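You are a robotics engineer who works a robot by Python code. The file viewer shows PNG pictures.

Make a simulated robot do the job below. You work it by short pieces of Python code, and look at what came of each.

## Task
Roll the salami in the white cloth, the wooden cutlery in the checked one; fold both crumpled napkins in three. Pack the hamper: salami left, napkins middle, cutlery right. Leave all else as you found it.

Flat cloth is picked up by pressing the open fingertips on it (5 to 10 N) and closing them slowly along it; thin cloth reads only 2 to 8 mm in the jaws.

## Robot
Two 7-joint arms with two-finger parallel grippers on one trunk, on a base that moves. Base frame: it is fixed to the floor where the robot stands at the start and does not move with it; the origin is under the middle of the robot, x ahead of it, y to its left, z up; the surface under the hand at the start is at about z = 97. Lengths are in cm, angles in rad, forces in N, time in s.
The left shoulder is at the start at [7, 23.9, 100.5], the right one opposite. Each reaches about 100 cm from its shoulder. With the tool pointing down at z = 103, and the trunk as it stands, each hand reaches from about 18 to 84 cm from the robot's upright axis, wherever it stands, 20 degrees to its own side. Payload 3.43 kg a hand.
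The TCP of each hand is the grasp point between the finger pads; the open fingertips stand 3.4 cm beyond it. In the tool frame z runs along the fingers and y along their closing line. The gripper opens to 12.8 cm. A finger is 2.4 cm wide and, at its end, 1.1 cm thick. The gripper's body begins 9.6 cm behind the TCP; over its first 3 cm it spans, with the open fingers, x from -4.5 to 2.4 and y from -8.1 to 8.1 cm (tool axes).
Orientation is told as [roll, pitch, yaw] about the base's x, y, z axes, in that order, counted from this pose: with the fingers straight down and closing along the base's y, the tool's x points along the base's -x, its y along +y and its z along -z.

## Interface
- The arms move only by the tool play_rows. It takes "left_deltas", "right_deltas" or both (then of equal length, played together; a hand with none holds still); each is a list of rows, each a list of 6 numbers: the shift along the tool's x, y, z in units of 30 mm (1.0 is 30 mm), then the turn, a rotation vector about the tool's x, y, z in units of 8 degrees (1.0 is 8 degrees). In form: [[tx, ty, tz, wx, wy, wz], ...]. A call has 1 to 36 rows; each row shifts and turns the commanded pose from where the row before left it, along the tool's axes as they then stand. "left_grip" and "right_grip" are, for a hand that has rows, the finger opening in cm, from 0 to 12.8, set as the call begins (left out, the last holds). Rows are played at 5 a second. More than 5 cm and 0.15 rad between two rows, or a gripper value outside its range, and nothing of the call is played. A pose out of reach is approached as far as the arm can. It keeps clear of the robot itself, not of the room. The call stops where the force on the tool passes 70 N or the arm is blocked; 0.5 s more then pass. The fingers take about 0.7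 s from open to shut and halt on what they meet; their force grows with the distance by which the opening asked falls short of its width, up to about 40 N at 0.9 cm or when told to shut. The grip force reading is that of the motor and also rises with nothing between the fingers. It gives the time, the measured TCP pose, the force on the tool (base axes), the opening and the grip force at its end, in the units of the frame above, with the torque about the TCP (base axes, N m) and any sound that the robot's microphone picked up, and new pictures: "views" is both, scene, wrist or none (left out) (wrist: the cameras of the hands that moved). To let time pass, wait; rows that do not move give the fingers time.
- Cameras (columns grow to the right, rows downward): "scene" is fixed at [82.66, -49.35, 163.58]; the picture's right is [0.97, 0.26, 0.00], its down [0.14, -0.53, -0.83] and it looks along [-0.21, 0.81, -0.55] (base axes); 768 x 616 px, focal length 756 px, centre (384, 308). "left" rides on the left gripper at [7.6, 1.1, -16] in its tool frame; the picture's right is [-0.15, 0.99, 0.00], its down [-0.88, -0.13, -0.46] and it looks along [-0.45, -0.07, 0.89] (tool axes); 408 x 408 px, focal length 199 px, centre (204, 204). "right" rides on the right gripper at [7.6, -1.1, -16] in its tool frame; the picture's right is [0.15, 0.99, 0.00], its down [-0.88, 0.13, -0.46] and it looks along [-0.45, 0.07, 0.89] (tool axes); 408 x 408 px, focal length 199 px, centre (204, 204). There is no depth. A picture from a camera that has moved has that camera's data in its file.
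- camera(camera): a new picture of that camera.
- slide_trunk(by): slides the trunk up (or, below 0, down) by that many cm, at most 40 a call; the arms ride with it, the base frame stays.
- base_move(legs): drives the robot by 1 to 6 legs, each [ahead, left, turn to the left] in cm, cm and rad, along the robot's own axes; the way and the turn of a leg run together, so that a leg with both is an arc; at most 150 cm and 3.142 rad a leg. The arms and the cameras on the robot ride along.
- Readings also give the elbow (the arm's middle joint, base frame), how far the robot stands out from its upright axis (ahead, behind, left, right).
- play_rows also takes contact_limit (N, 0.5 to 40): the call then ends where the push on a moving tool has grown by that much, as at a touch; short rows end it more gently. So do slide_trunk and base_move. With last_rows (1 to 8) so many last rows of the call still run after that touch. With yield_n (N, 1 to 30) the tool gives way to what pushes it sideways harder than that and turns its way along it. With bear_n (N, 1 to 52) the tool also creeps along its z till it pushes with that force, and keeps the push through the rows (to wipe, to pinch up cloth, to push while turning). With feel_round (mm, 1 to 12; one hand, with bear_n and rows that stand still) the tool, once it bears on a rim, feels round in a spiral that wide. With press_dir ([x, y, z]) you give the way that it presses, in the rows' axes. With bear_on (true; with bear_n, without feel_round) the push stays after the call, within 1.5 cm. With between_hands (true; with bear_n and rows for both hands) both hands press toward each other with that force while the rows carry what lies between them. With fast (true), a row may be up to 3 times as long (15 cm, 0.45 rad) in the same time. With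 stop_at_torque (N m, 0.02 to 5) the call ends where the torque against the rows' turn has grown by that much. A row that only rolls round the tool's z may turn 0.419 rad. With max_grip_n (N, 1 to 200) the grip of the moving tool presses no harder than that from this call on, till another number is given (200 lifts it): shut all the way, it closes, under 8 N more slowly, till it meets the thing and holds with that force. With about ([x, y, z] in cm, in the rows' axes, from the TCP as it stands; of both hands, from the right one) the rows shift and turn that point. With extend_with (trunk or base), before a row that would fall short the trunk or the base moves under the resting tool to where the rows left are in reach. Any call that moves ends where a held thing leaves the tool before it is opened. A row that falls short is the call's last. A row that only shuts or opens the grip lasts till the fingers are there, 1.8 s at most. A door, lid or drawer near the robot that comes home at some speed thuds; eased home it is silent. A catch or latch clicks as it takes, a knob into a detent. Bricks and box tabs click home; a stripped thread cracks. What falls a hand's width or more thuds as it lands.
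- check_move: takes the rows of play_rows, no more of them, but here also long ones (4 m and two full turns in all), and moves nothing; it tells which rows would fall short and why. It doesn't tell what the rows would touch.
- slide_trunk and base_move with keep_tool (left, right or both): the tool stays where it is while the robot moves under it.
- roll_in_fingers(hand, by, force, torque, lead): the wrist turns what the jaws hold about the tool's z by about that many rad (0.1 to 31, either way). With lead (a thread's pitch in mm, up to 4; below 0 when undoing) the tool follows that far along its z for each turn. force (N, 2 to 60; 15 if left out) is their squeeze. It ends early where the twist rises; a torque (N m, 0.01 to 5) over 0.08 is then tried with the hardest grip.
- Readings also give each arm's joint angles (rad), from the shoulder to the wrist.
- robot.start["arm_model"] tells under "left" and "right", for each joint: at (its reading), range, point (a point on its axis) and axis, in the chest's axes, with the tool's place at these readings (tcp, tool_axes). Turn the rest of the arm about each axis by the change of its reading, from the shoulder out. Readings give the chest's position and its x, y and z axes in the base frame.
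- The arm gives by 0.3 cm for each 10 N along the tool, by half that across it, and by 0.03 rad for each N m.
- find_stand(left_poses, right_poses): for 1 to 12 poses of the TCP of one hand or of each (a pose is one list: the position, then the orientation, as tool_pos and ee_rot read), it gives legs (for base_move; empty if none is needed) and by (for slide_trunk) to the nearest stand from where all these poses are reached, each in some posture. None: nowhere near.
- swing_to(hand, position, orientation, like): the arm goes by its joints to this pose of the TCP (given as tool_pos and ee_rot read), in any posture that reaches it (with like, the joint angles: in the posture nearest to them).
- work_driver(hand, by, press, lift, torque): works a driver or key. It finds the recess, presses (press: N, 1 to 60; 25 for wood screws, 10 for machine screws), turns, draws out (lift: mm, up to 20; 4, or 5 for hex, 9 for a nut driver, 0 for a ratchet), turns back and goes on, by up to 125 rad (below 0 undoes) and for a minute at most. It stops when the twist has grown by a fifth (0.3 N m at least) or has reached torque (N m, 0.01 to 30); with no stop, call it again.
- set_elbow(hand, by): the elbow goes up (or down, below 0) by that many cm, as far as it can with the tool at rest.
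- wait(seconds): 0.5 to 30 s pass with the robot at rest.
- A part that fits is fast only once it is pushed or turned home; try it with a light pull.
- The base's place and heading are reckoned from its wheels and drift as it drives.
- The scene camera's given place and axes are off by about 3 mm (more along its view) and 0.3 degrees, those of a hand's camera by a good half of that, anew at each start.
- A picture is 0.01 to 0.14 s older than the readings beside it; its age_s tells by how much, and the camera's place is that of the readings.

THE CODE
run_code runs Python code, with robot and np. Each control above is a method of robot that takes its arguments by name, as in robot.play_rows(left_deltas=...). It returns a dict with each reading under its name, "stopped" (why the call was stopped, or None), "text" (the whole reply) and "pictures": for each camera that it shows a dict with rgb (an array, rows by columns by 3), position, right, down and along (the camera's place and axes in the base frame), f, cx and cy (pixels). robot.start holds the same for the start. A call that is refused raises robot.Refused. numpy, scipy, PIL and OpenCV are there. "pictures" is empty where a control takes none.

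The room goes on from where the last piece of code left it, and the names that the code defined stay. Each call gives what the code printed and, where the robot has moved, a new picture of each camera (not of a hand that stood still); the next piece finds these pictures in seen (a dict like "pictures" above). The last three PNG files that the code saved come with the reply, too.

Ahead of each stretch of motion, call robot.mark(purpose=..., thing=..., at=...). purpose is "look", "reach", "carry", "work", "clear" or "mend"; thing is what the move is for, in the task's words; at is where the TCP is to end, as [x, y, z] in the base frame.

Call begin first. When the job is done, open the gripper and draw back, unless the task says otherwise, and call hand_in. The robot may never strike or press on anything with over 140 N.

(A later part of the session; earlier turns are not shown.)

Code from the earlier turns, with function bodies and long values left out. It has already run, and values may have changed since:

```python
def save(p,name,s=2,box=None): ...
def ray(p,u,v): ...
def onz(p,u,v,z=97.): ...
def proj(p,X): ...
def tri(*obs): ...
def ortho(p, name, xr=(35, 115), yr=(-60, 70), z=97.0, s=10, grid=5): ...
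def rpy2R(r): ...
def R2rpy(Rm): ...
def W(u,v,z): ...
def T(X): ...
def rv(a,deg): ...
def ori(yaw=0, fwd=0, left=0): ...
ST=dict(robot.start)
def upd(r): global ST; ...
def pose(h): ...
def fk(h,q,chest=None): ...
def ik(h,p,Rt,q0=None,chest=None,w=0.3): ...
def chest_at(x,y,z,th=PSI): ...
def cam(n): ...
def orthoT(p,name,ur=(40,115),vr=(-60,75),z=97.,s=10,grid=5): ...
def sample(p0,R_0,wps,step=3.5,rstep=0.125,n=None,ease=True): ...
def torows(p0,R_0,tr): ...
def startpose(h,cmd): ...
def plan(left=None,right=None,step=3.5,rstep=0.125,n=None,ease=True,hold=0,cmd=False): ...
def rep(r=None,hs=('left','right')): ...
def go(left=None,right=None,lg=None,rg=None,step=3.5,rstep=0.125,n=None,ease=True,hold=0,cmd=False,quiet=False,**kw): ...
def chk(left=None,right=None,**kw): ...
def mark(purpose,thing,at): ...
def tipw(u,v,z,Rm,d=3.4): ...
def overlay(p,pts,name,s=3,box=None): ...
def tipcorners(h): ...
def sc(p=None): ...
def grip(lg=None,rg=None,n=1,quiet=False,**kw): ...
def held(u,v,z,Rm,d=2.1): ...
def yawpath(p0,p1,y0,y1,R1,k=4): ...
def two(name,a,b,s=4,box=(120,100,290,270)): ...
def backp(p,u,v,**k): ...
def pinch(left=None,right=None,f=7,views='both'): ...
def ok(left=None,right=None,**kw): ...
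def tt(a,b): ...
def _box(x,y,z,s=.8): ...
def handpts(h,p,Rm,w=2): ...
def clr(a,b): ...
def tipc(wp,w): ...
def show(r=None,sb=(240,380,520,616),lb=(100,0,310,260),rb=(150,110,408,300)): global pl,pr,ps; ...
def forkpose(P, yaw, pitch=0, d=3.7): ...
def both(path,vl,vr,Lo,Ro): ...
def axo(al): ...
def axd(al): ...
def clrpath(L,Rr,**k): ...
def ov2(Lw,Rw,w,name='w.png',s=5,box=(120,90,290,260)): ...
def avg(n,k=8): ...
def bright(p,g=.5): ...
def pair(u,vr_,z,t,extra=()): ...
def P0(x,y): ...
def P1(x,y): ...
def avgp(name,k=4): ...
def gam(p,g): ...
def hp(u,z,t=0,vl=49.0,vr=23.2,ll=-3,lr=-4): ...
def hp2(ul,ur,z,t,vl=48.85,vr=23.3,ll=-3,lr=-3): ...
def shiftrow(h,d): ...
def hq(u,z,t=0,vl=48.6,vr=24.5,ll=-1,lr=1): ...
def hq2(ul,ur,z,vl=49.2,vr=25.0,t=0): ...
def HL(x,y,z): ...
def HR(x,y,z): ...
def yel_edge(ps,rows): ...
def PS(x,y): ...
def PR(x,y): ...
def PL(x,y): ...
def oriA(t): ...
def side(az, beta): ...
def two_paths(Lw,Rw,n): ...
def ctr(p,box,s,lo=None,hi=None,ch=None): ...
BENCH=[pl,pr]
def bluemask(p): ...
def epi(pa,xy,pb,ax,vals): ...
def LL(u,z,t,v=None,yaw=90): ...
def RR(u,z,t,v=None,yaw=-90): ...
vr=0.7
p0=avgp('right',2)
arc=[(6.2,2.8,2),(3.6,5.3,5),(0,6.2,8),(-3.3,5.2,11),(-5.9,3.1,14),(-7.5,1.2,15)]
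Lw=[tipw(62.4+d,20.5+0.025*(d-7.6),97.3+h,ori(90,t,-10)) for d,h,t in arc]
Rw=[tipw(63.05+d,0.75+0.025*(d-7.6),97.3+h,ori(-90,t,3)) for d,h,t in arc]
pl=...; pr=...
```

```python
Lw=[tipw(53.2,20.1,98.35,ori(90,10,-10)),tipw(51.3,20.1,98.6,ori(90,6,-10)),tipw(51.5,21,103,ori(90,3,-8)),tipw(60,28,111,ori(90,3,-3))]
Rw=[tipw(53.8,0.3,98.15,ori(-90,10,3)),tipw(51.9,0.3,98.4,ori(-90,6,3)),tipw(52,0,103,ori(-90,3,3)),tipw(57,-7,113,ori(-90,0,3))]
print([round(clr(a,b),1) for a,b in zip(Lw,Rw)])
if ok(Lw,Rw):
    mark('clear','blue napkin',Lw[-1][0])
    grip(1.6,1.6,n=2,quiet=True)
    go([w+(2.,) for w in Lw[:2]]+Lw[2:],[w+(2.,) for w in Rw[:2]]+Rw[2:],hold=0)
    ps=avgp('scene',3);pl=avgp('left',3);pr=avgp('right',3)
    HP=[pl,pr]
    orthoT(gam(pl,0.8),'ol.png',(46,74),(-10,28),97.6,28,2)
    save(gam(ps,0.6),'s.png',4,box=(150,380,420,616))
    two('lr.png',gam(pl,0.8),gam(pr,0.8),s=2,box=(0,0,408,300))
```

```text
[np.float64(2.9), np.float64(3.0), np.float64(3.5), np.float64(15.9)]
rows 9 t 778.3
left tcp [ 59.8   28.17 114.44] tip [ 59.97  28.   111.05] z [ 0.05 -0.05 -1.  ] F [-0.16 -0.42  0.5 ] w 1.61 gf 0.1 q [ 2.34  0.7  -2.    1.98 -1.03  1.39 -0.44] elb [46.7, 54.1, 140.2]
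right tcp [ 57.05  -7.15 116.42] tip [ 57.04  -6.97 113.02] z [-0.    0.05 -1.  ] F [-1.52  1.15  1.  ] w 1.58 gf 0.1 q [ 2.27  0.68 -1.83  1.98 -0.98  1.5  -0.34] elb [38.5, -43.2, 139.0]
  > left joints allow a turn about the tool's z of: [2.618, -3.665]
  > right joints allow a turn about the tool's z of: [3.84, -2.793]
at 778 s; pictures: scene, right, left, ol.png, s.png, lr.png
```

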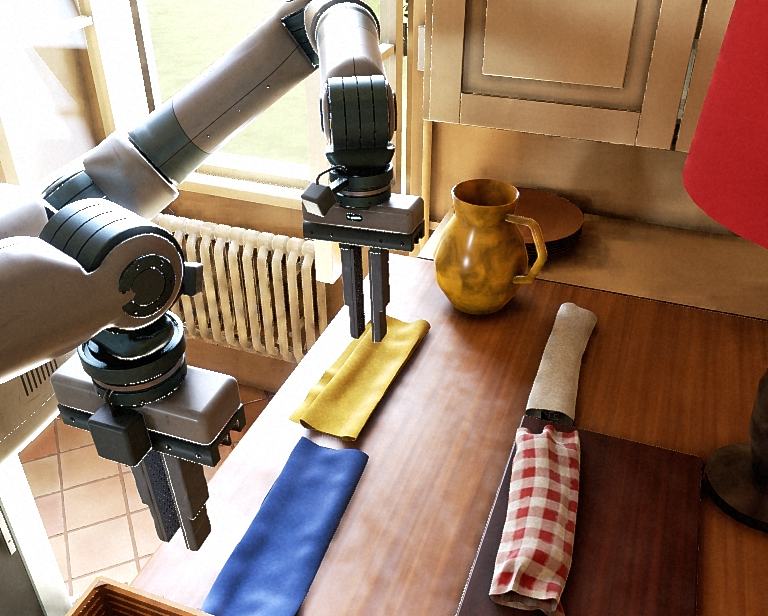

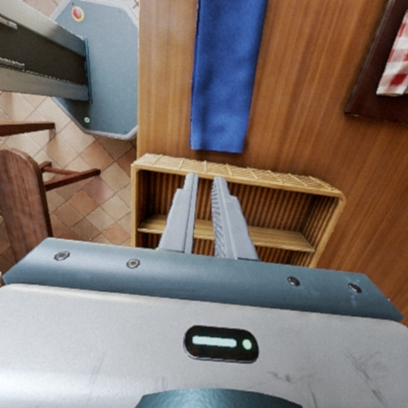

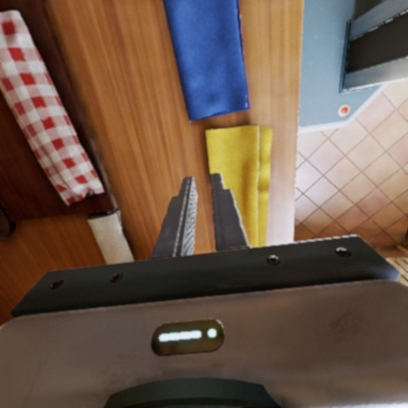

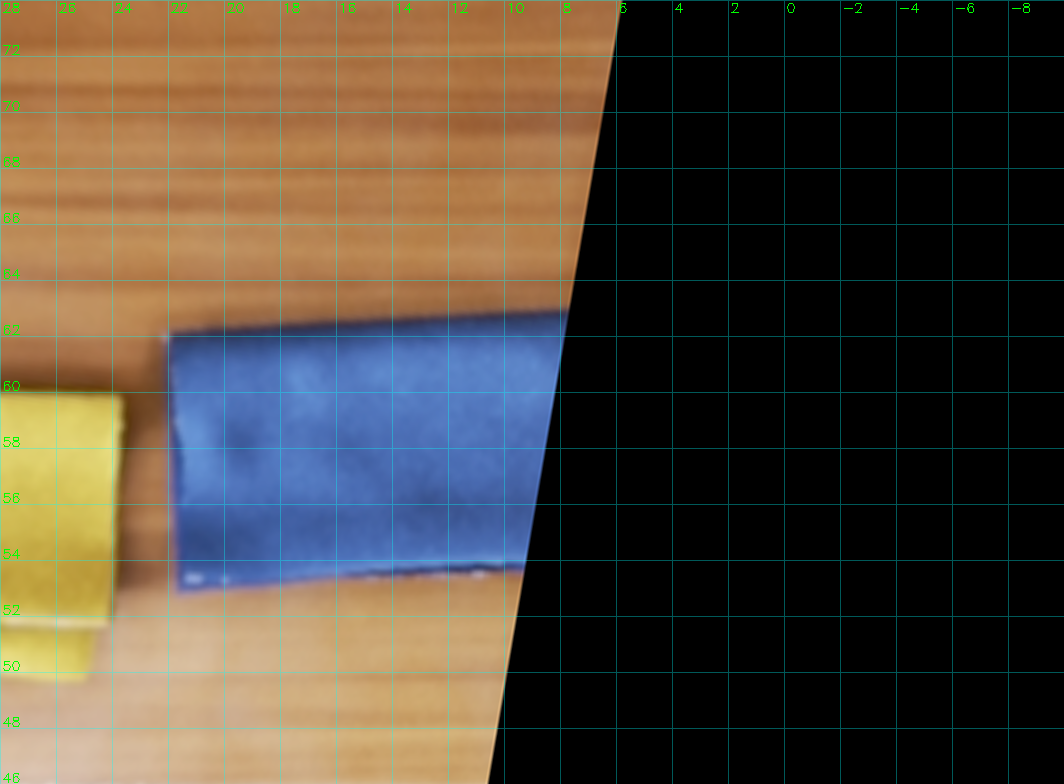

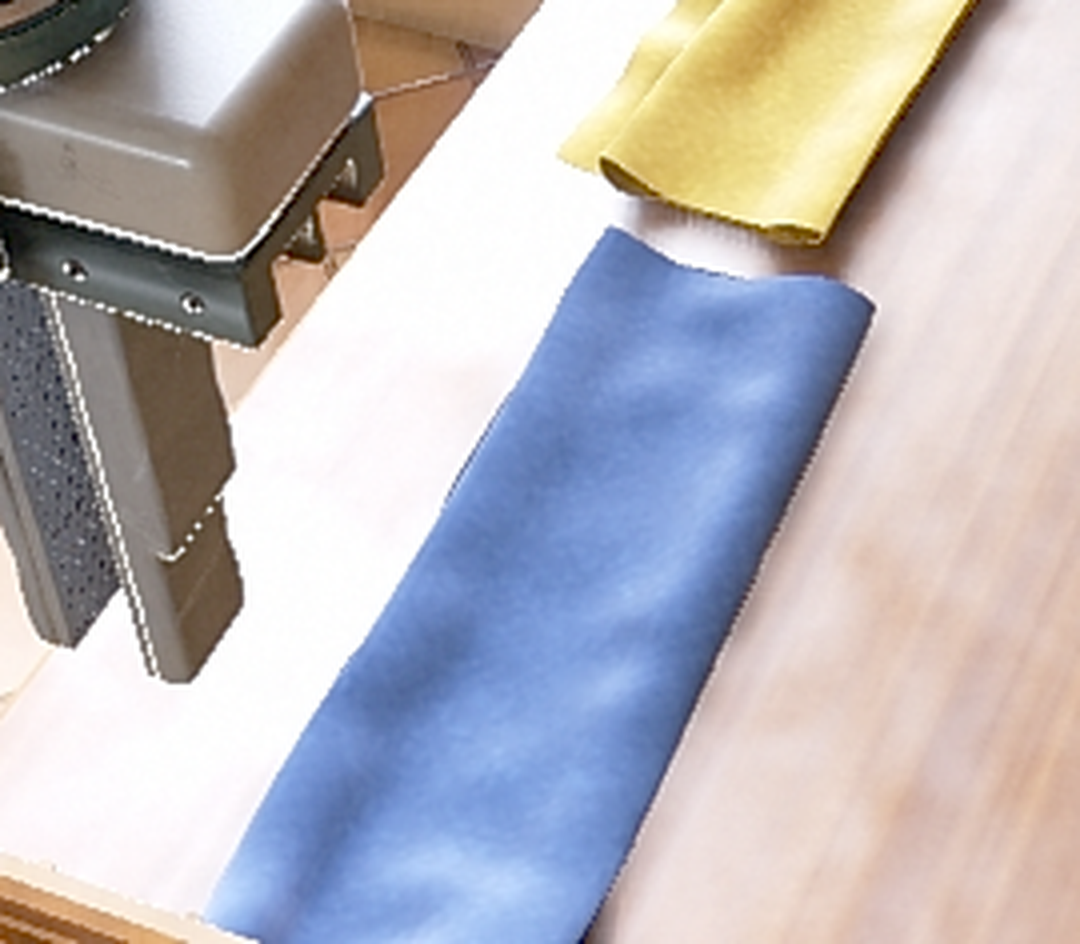

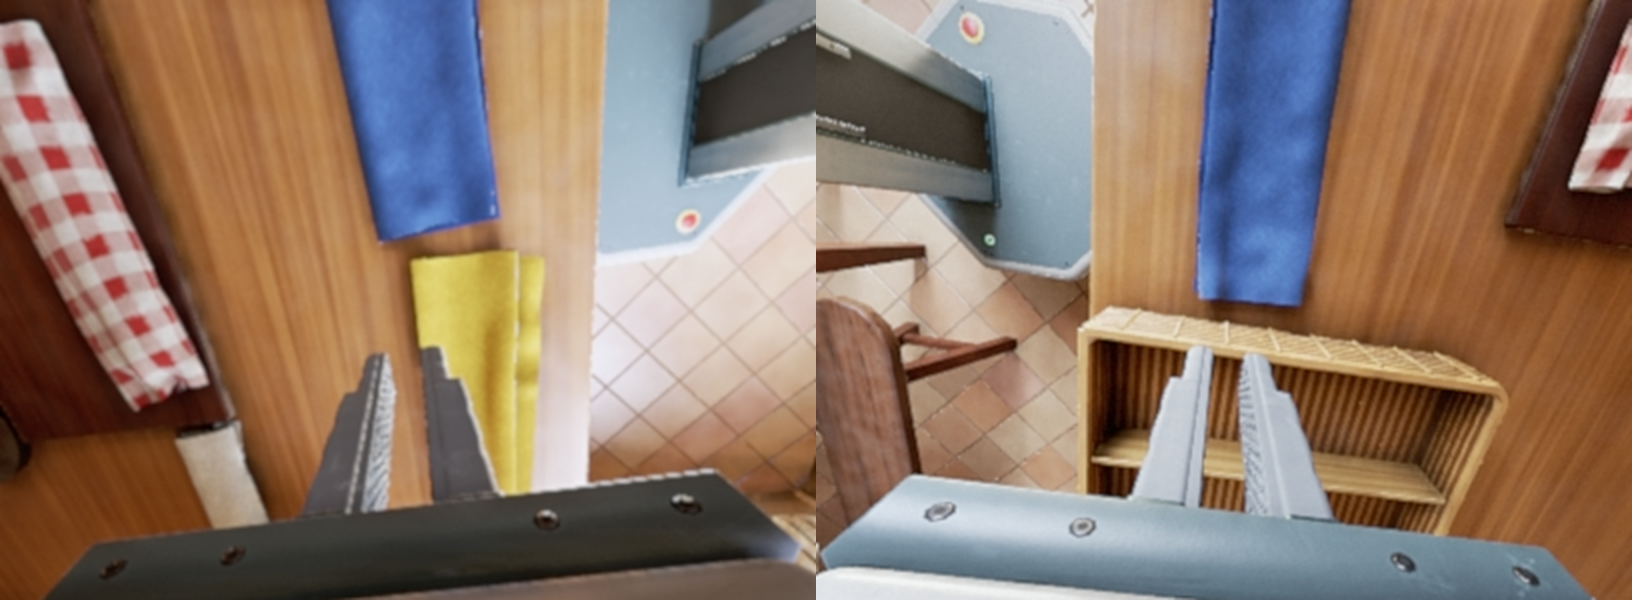

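```python
orthoT(gam(sc(ps),0.8),'o.png',(70,94),(28,68),99.3,28,2)
save(gam(HP[1],0.8),'r.png',5,box=(120,130,360,290))
save(gam(BENCH[0],0.8),'l.png',7,box=(125,30,280,165))
for p in (HP[1],BENCH[0],BENCH[1]): print(T(p['position']).round(1))
```

```text
[ 55.9  -0.4 132.8]
[ 60.8  36.4 137.7]
[ 60.5   7.8 157.1]
at 778 s; pictures: o.png, r.png, l.png
```

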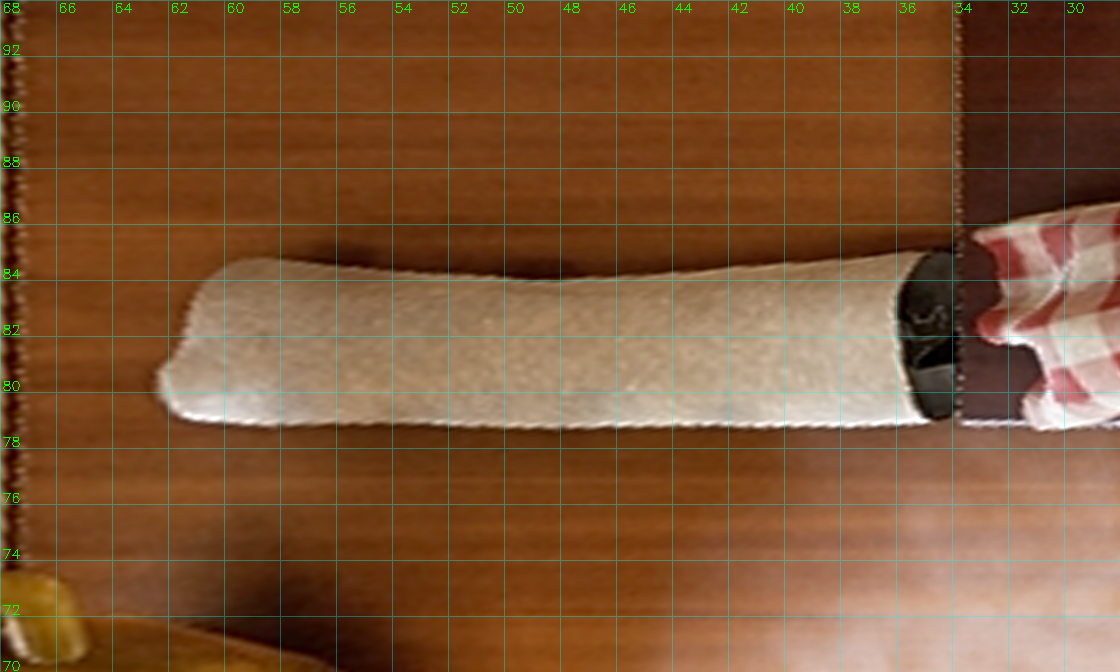

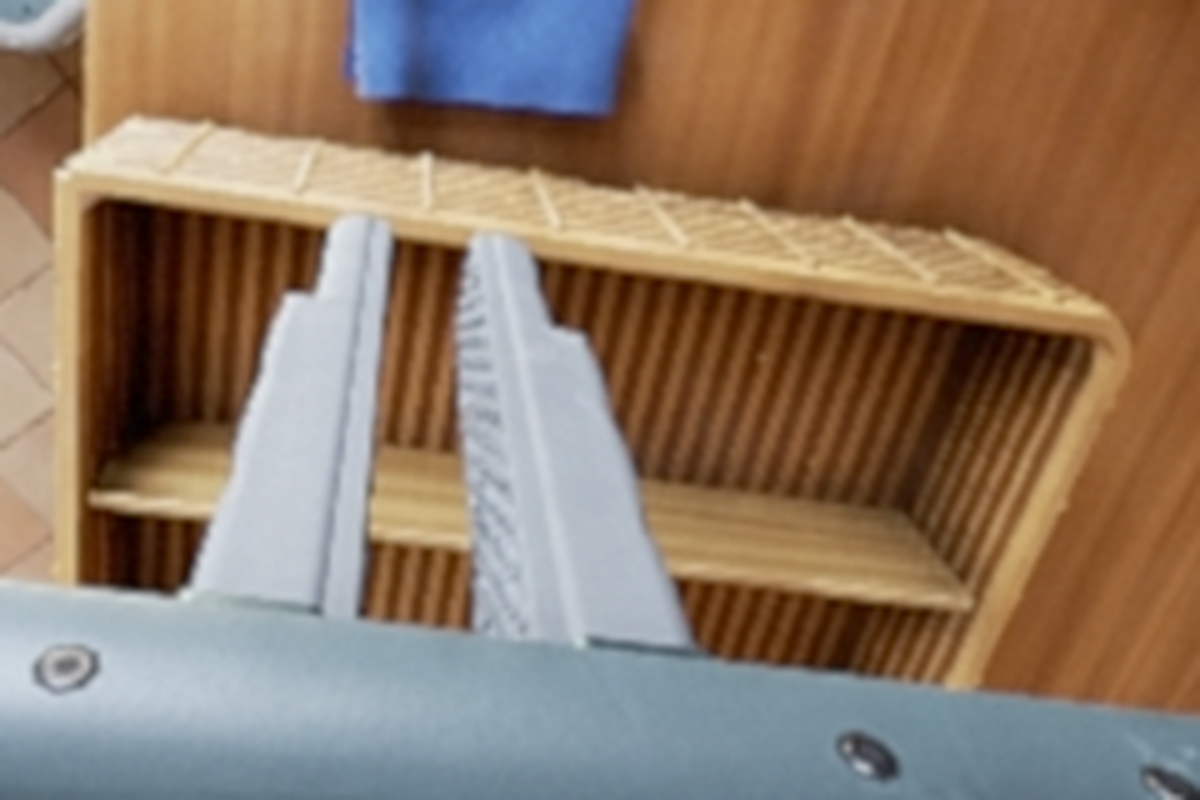

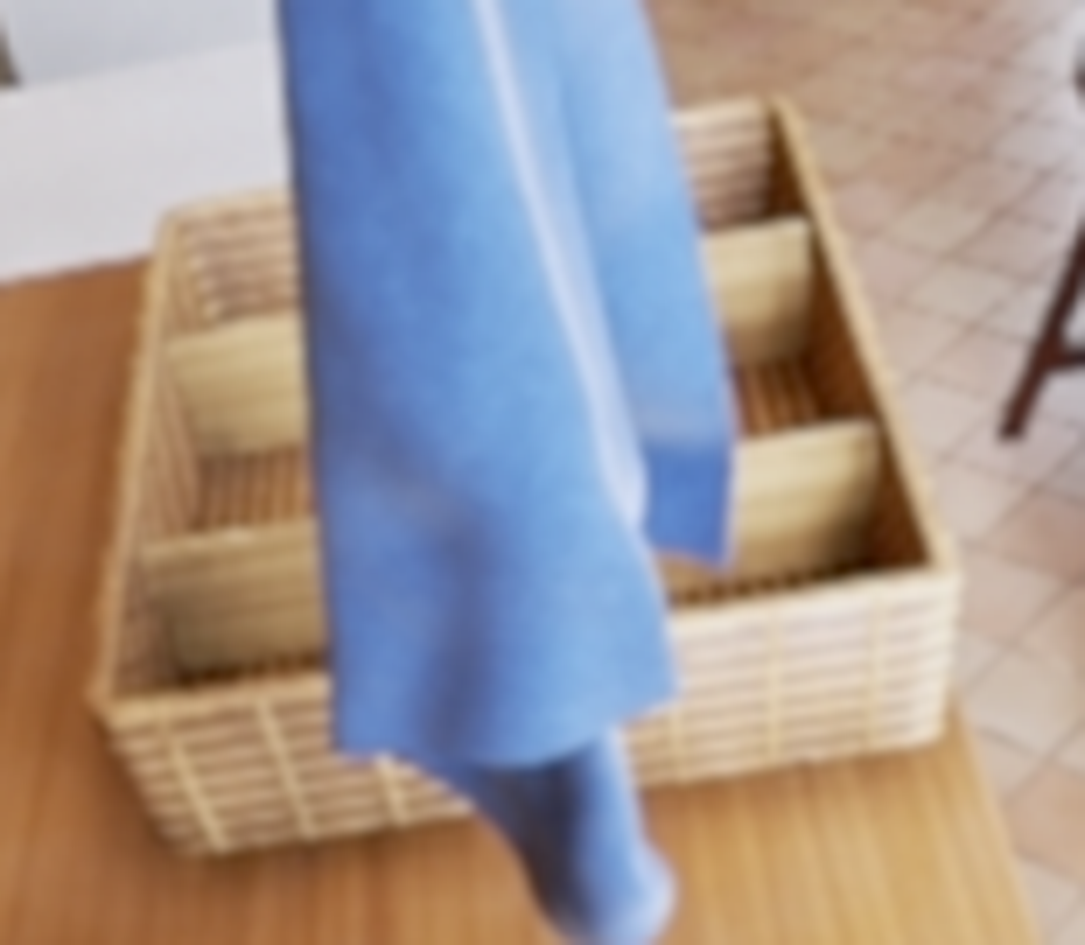

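```python
a,b=HP[1],BENCH[0]
F=dict(d1near=((138.4,230),(250.4,90.3)),d1far=((314,251),(145.4,108.3)),rimNL=((131.8,164.8),(262.1,111.7)),rimFL=((345,194.5),(138.1,130.7)),inNL=((139,170),(257.5,110.5)),inFL=((340,198),(140.7,130)))
for k,(x,y) in F.items(): print(k,tt((a,*x),(b,*y)))
for z in (97.3,97.8,98.3): print('d1 foot',z,backp(a,155,215,z_=z).round(1),backp(a,301,232,z_=z).round(1))
```

```text
d1near (array([ 47.5 , -19.75, 103.61]), 0.06)
d1far (array([ 78.61, -19.54, 103.79]), 0.18)
rimNL (array([ 46.78,  -8.33, 104.5 ]), 0.01)
rimFL (array([ 79.09,  -8.33, 104.68]), 0.1)
inNL (array([ 47.83,  -8.91, 104.63]), 0.02)
inFL (array([ 78.71,  -9.05, 104.33]), 0.01)
d1 foot 97.3 [ 49.  -19.9  97.3] [ 79.5 -19.7  97.3]
d1 foot 97.8 [ 49.1 -19.7  97.8] [ 79.1 -19.4  97.8]
d1 foot 98.3 [ 49.2 -19.4  98.3] [ 78.8 -19.1  98.3]
at 778 s; pictures: none, as the robot has not moved
```

```python
Lw=[tipw(72,40,110,ori(90,6,0)),tipw(81.0,48.5,105,ori(90,7,0))]
Rw=[tipw(57,-25,116,ori(-90,0,4)),tipw(57,-42,117,ori(-90,0,10))]
if ok(Lw+[tipw(81.4,48.5,97.8,ori(90,7,0))],Rw):
    mark('reach','salami',tipw(81.4,48.5,97.8,ori(90,7,0))[0])
    go(Lw,Rw,lg=7.5,rg=3.4,max_grip_n=15)
    ps=avgp('scene',3);pl=avgp('left',3);pr=avgp('right',3)
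    HP2=[pl,pr]
    orthoT(gam(pl,0.8),'ol.png',(70,94),(28,60),99.3,28,2)
    save(gam(pr,0.8),'r.png',3)
    save(gam(pl,0.8),'l.png',3)
```

```text
rows 12 t 782.0
left tcp [ 80.59  48.51 108.53] tip [ 81.01  48.54 105.16] z [ 0.12  0.01 -0.99] F [ 0.34 -0.37  0.8 ] w 7.51 gf 0.1 q [ 2.08  0.73 -2.08  1.27 -1.24  1.43 -1.12] elb [51.2, 55.1, 131.9]
right tcp [ 57.09 -42.57 120.44] tip [ 57.07 -42.   117.09] z [-0.01  0.17 -0.99] F [-0.57 -0.36  1.5 ] w 3.38 gf 0.2 q [ 2.36  1.24 -1.86  1.58 -1.13  1.97 -1.14] elb [22.2, -56.6, 128.2]
  > left joints allow a turn about the tool's z of: [1.92, -4.189]
  > right joints allow a turn about the tool's z of: [4.189, -1.745]
at 782 s; pictures: scene, right, left, ol.png, r.png, l.png
```

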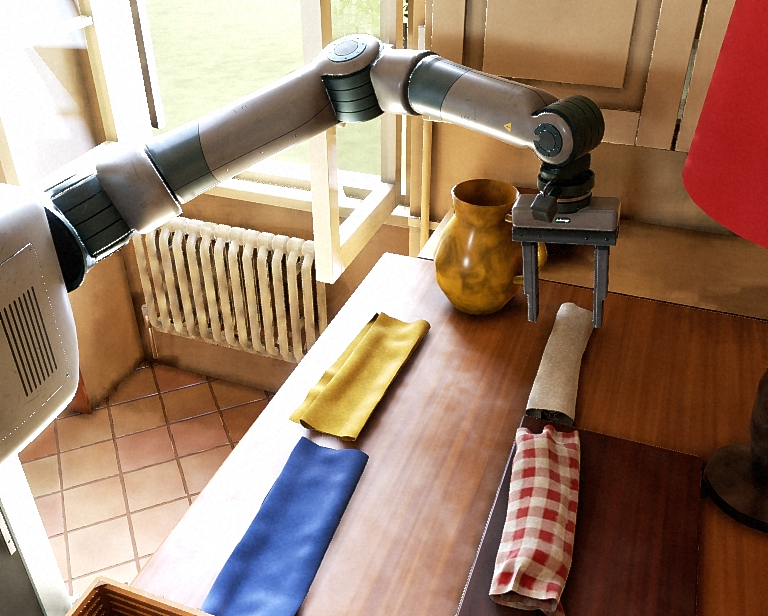

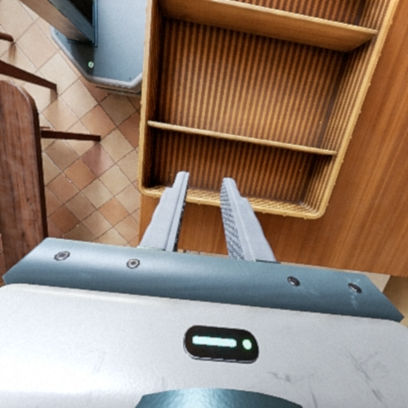

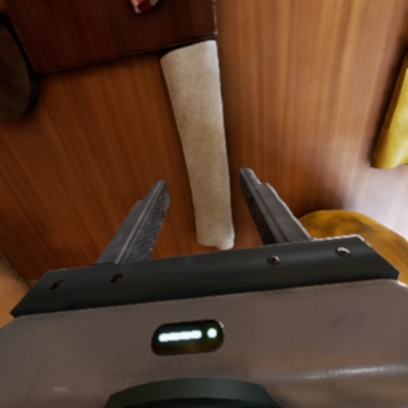

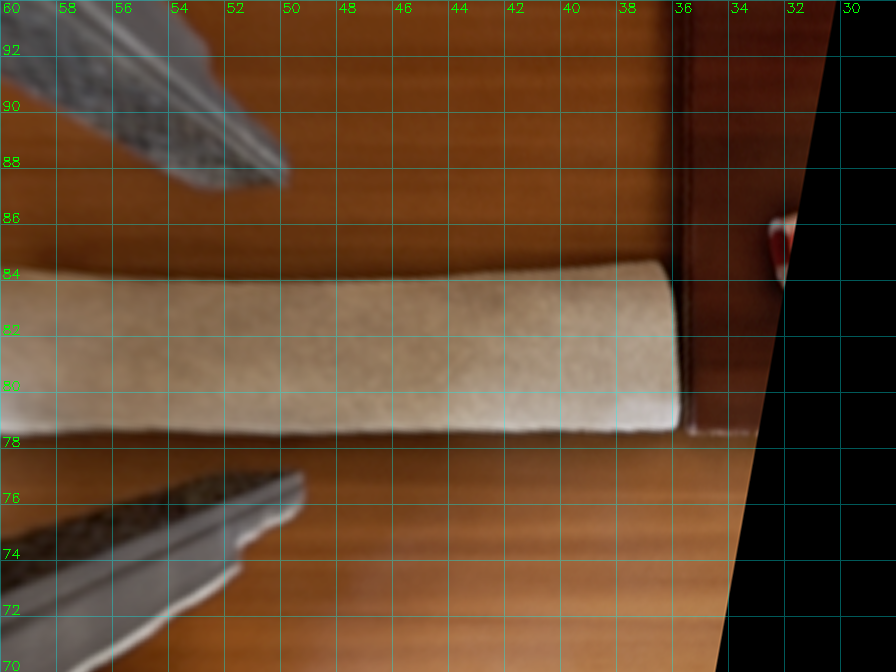

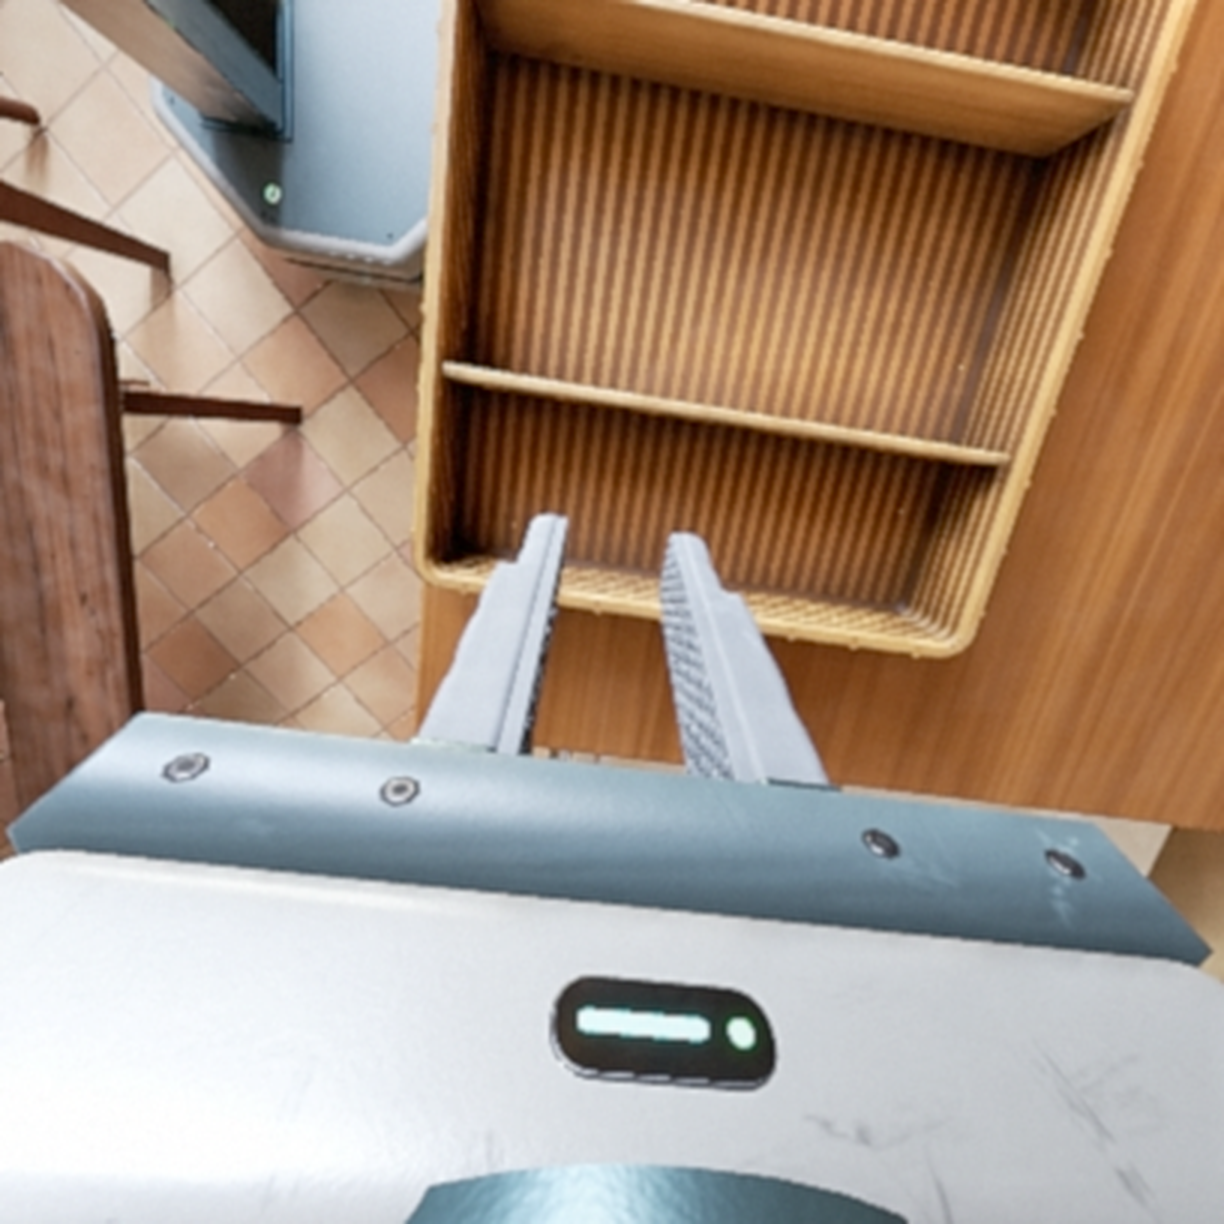

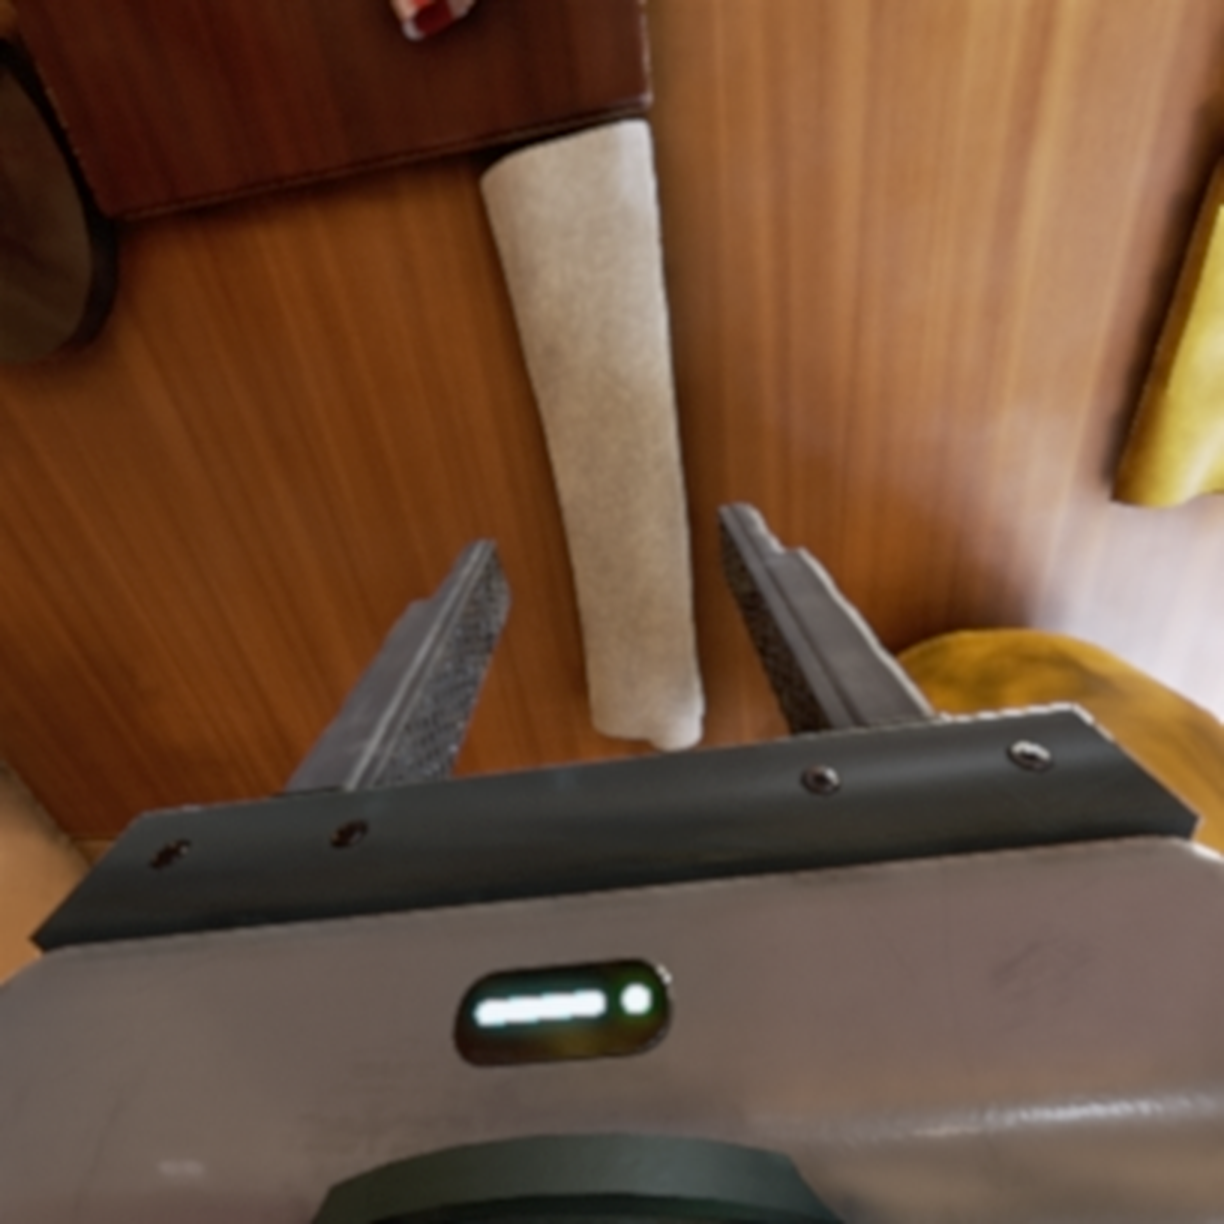

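```python
c=HP2[1]
print('d1 top far',tt((c,376.7,32.3),(HP[1],314,251)),'foot far',tt((c,348.3,52.3),(HP[1],301,232)))
print('d1 foot near',backp(c,165,17.3,v_=-20.0).round(1))
print('d2',backp(c,148.3,122.7,z_=103.7).round(1),backp(c,336,152.7,z_=103.7).round(1))
print('right wall foot',backp(c,301.7,202.7,z_=97.8).round(1),backp(c,153,186,z_=97.8).round(1),'rim in',backp(c,300,213,z_=104.6).round(1),backp(c,160,194,z_=104.6).round(1))
print('far wall foot',backp(c,325,130,z_=97.8).round(1),'near wall foot',backp(c,158,90,z_=97.8).round(1))
print('bench feet',backp(c,99.3,138.3,z_=0).round(1),backp(c,56,89,z_=0).round(1),backp(c,13,41,z_=0).round(1),'top',backp(c,35,100,z_=45).round(1),backp(c,46,230,z_=45).round(1))
print({k:v for k,v in ST.items() if 'stand' in k or 'base' in k or 'reach' in k or 'out' in k})
Lw=[tipw(81.3,48.8,101.5,ori(90,7,0)),tipw(81.45,48.8,97.9,ori(90,7,0))+(2.,)]
mark('reach','salami',Lw[-1][0])
r=go(Lw,contact_limit=8)
if not r['stopped']:
    grip(lg=0,n=6,max_grip_n=15)
```

```text
d1 top far (array([ 78.68, -19.54, 103.97]), 0.01) foot far (array([ 79.25, -19.51,  97.57]), 0.02)
d1 foot near [ 47.9 -20.   98.6]
d2 [ 47.6 -36.2 103.7] [ 78.7 -36.2 103.7]
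right wall foot [ 79.  -46.8  97.8] [ 47.8 -47.7  97.8] rim in [ 75.3 -47.2 104.6] [ 50.5 -47.2 104.6]
far wall foot [ 79.2 -32.2  97.8] near wall foot [ 47.4 -30.2  97.8]
bench feet [ -9.  -45.1   0. ] [-34.5 -20.2   0. ] [-56.6   0.9   0. ] top [-13.6 -31.4  45. ] [-14.2 -90.6  45. ]
{'stands out': [78.0, 30.0, 59.0, 70.0], "left joints allow a turn about the tool's z of": [1.92, -4.189], "right joints allow a turn about the tool's z of": [4.189, -1.745], 'right hand out of reach, approached as far as the arm can': 'row 18 (row 18: joint 4 at its end (1 is at the shoulder); short by 1.0 cm and 0.017 rad)'}
rows 5 t 785.4
left tcp [ 80.97  48.8  101.28] tip [81.4  48.8  97.91] z [ 0.13  0.   -0.99] F [-0.47 -0.35  0.3 ] w 7.51 gf 0.1 q [ 1.99  0.76 -2.11  1.32 -1.27  1.31 -1.11] elb [51.9, 55.8, 128.8]
  > left joints allow a turn about the tool's z of: [1.92, -4.189]
left tcp [ 81.    48.84 101.27] tip [81.41 48.83 97.9 ] z [ 0.12 -0.   -0.99] F [-0.19 -0.12 -0.1 ] w 4.48 gf 12.7 q [ 1.99  0.76 -2.1   1.31 -1.27  1.31 -1.12] elb [52.0, 55.8, 128.6]
  > left_mean force: [0.51, -0.21, 0.52]
  > right_mean force: [-0.75, -0.38, 1.43]
  > left joints allow a turn about the tool's z of: [1.92, -4.189]
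at 790 s; pictures: scene, left
```

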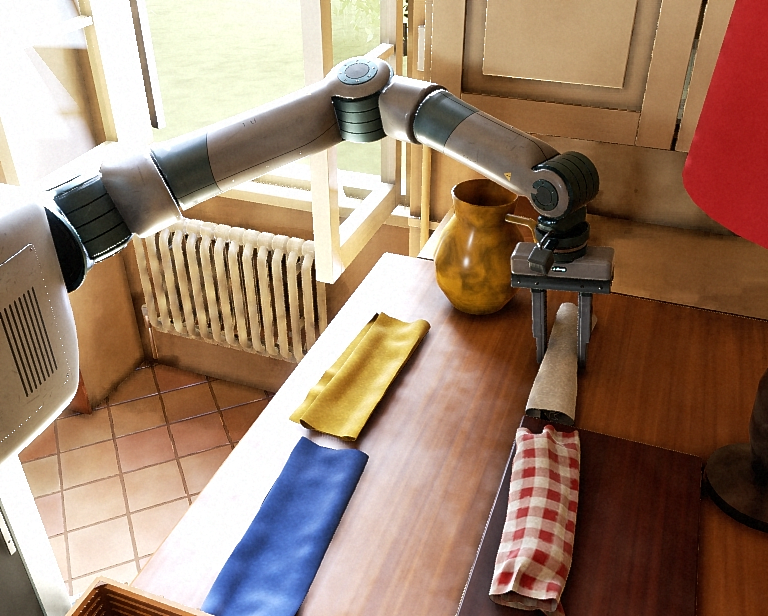

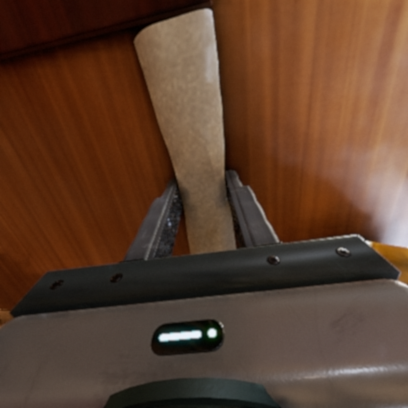

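```python
Lw=[tipw(81.0,48.5,103,ori(90,6,0))+(2.5,),tipw(78,39,109,ori(76,4,0)),tipw(69,12,111.5,ori(32,0,-3)),tipw(63.2,-14.6,110,ori(0,0,-8))]
end=[tipw(63.2,-15.8,102.8,ori(0,0,-8)),tipw(63.2,-13.5,98.4,ori(0,0,4))]
print([round(clr(a,pose('right')),1) for a in Lw+end])
if ok(Lw+end):
    mark('carry','salami',end[-1][0])
    go(Lw,step=3.8,rstep=0.11,hold=2)
    pl=avgp('left',3);pr=avgp('right',3);ps=avgp('scene',2)
    save(gam(pl,0.8),'l.png',3)
    save(gam(pr,0.8),'r.png',3,box=(100,0,408,200))
```

```text
[np.float64(75.1), np.float64(65.3), np.float64(41.1), np.float64(16.1), np.float64(18.6), np.float64(15.8)]
rows 24 t 794.5
left tcp [ 62.99 -14.11 113.44] tip [ 62.99 -14.59 110.07] z [-0.   -0.14 -0.99] F [ 0.04  0.61 -1.4 ] w 4.48 gf 12.2 q [ 2.04 -0.2  -1.67  1.17 -1.05  1.44 -1.79] elb [54.2, 16.4, 135.1]
  > left_mean force: [-0.41, -0.52, -1.46]
  > right_mean force: [-0.59, -0.2, 0.94]
  > left joints allow a turn about the tool's z of: [1.222, -2.967]
at 795 s; pictures: scene, left, l.png, r.png
```

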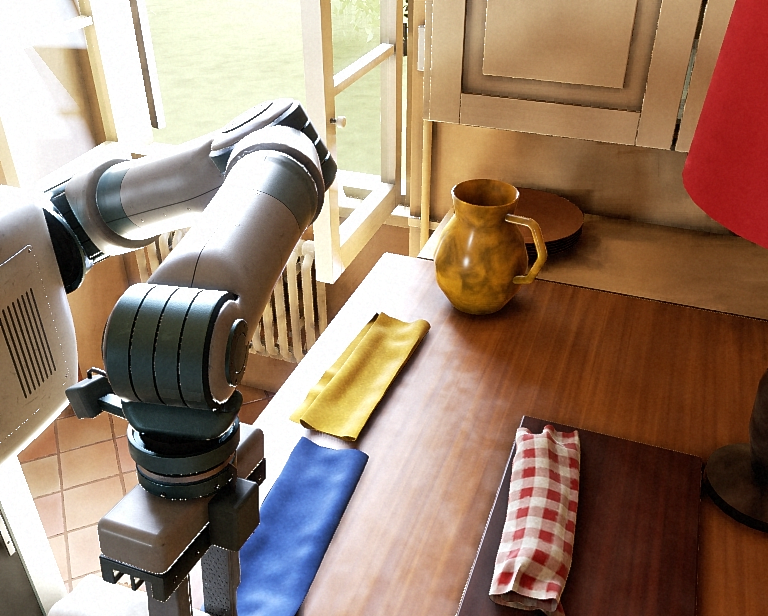

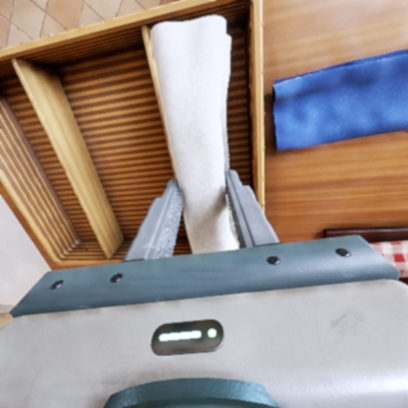

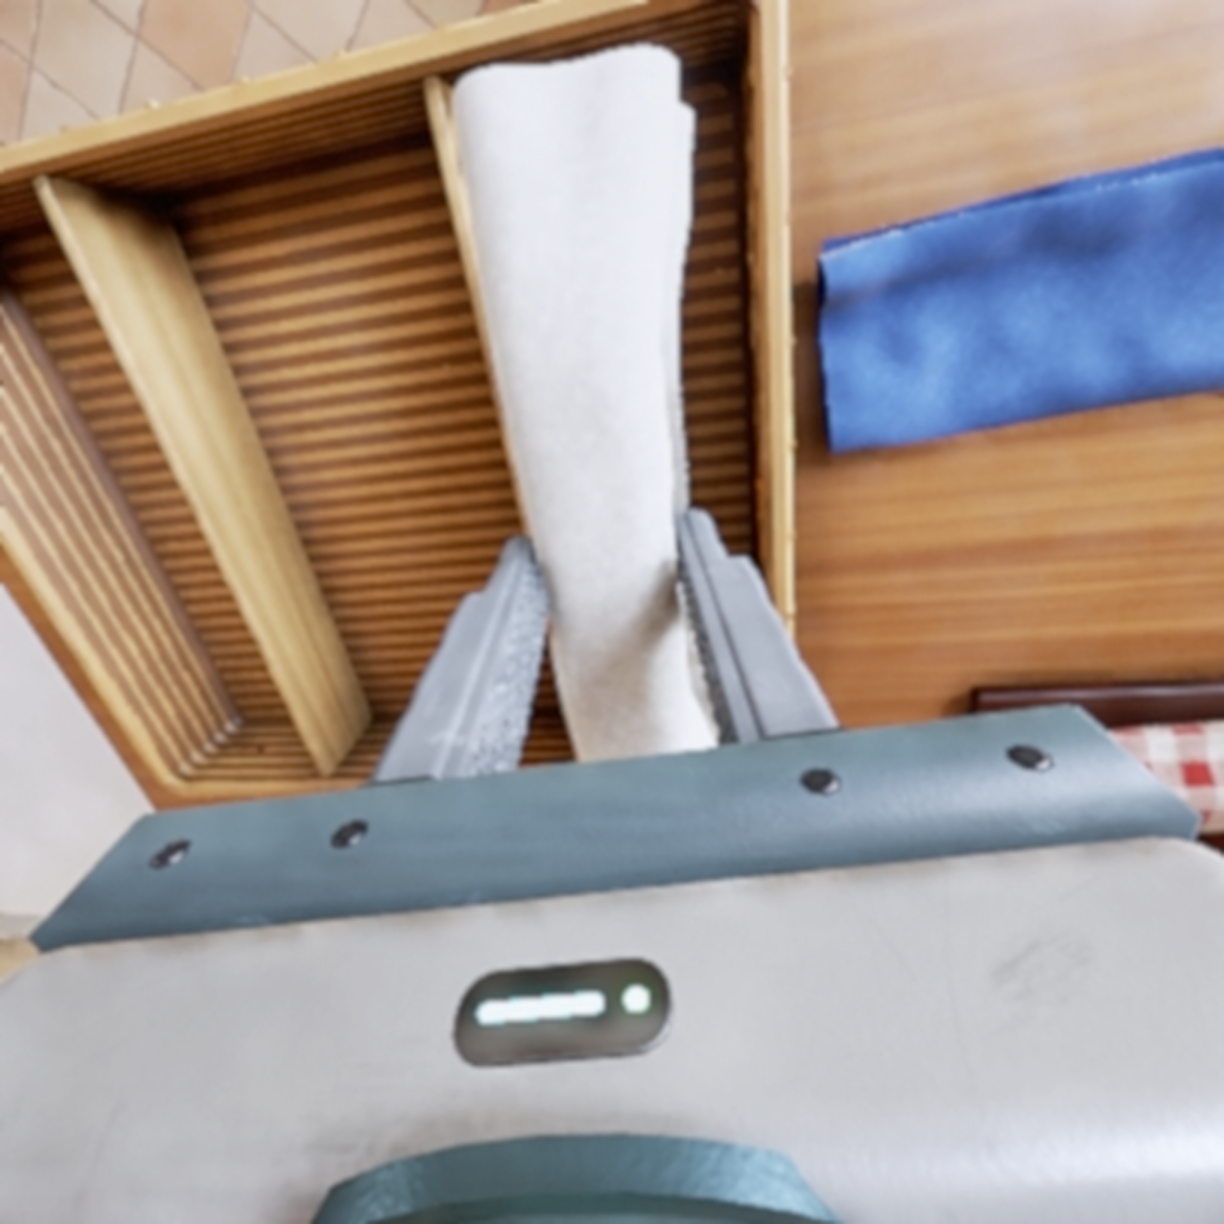

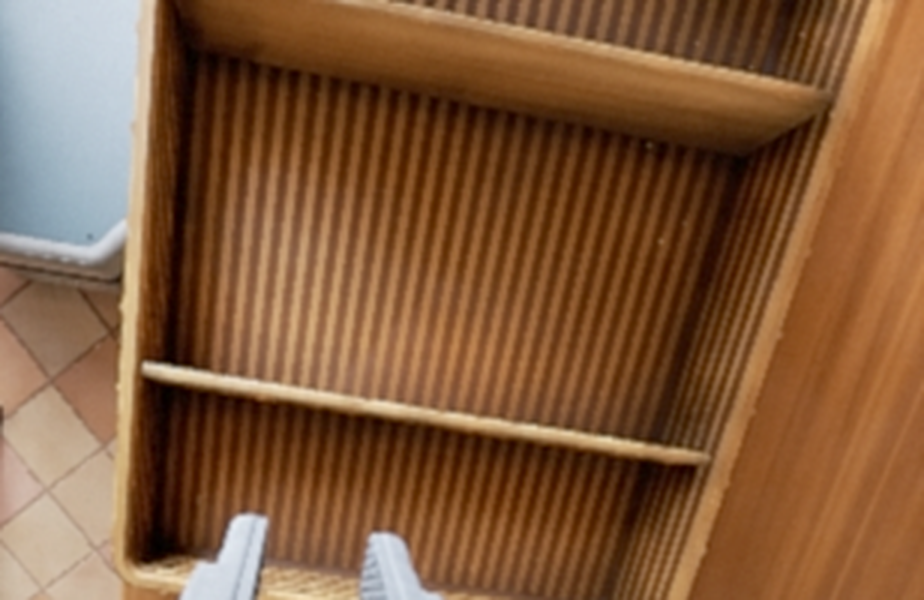

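```python
for nm,(x,y) in dict(endL=(455,85),endR=(678,60),midL=(500,400),midR=(675,400)).items(): print(nm,backp(pl,x/3,y/3,z_=111.5).round(1))
print('tail corner',[backp(pl,695/3,105/3,z_=z).round(1) for z in (105,106,107,108)])
print('div',backp(pl,433/3,80/3,z_=103.9).round(1),backp(pl,470/3,280/3,z_=103.9).round(1))
print('rim inner',backp(pl,760/3,60/3,z_=104.6).round(1),backp(pl,765/3,520/3,z_=104.6).round(1),'wall foot',backp(pl,745/3,80/3,z_=97.6).round(1),backp(pl,748/3,400/3,z_=97.6).round(1))
print('near rim inner',backp(pl,560/3,22/3,z_=104.6).round(1))
```

```text
endL [ 50.2 -16.2 111.5]
endR [ 50.7 -11.  111.5]
midL [ 57.3 -16.8 111.5]
midR [ 57.9 -11.8 111.5]
tail corner [array([ 50.2, -10.7, 105. ]), array([ 50.4, -10.7, 106. ]), array([ 50.6, -10.7, 107. ]), array([ 50.8, -10.7, 108. ])]
div [ 47.7 -19.3 103.9] [ 53.6 -19.6 103.9]
rim inner [ 49.4  -8.7 104.6] [ 64.1  -9.  104.6] wall foot [48.1 -8.7 97.6] [60.4 -9.1 97.6]
near rim inner [ 47.3 -14.6 104.6]
at 795 s; pictures: none, as the robot has not moved
```

```python
Lw=[tipw(63.1,-15.6,105.5,ori(0,0,-9)),tipw(63.1,-15.7,102.7,ori(0,0,-9))+(2.,),tipw(63.1,-14.6,101.7,ori(0,0,-4))+(1.,),tipw(63.1,-13.7,100.6,ori(0,0,1))+(1.,),tipw(63.1,-13.6,98.2,ori(0,0,3))+(1.2,)]
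mark('carry','salami',Lw[-1][0])
r=go(Lw,contact_limit=5)
pl=avgp('left',3)
save(gam(pl,0.8),'l.png',4,box=(80,0,330,280))
```

```text
rows 9 t 800.3
STOPPED stopped in row 9 (left hand): the force on the tool changed by as much as was asked; the commanded pose now lies on the row's line, as far along as the tool got
left tcp [ 63.16 -13.83 101.99] tip [ 63.16 -13.66  98.59] z [ 0.    0.05 -1.  ] F [-0.04 -0.61 -0.3 ] w 4.46 gf 11.3 q [ 1.92 -0.3  -1.8   1.14 -1.14  1.46 -1.78] elb [54.6, 12.2, 129.6]
  > left joints allow a turn about the tool's z of: [1.222, -2.269]
  > stopped in row 9 (left hand): the force on the tool changed by as much as was asked; the commanded pose now lies on the row's line, as far along as the tool got
at 800 s; pictures: scene, left, l.png
```

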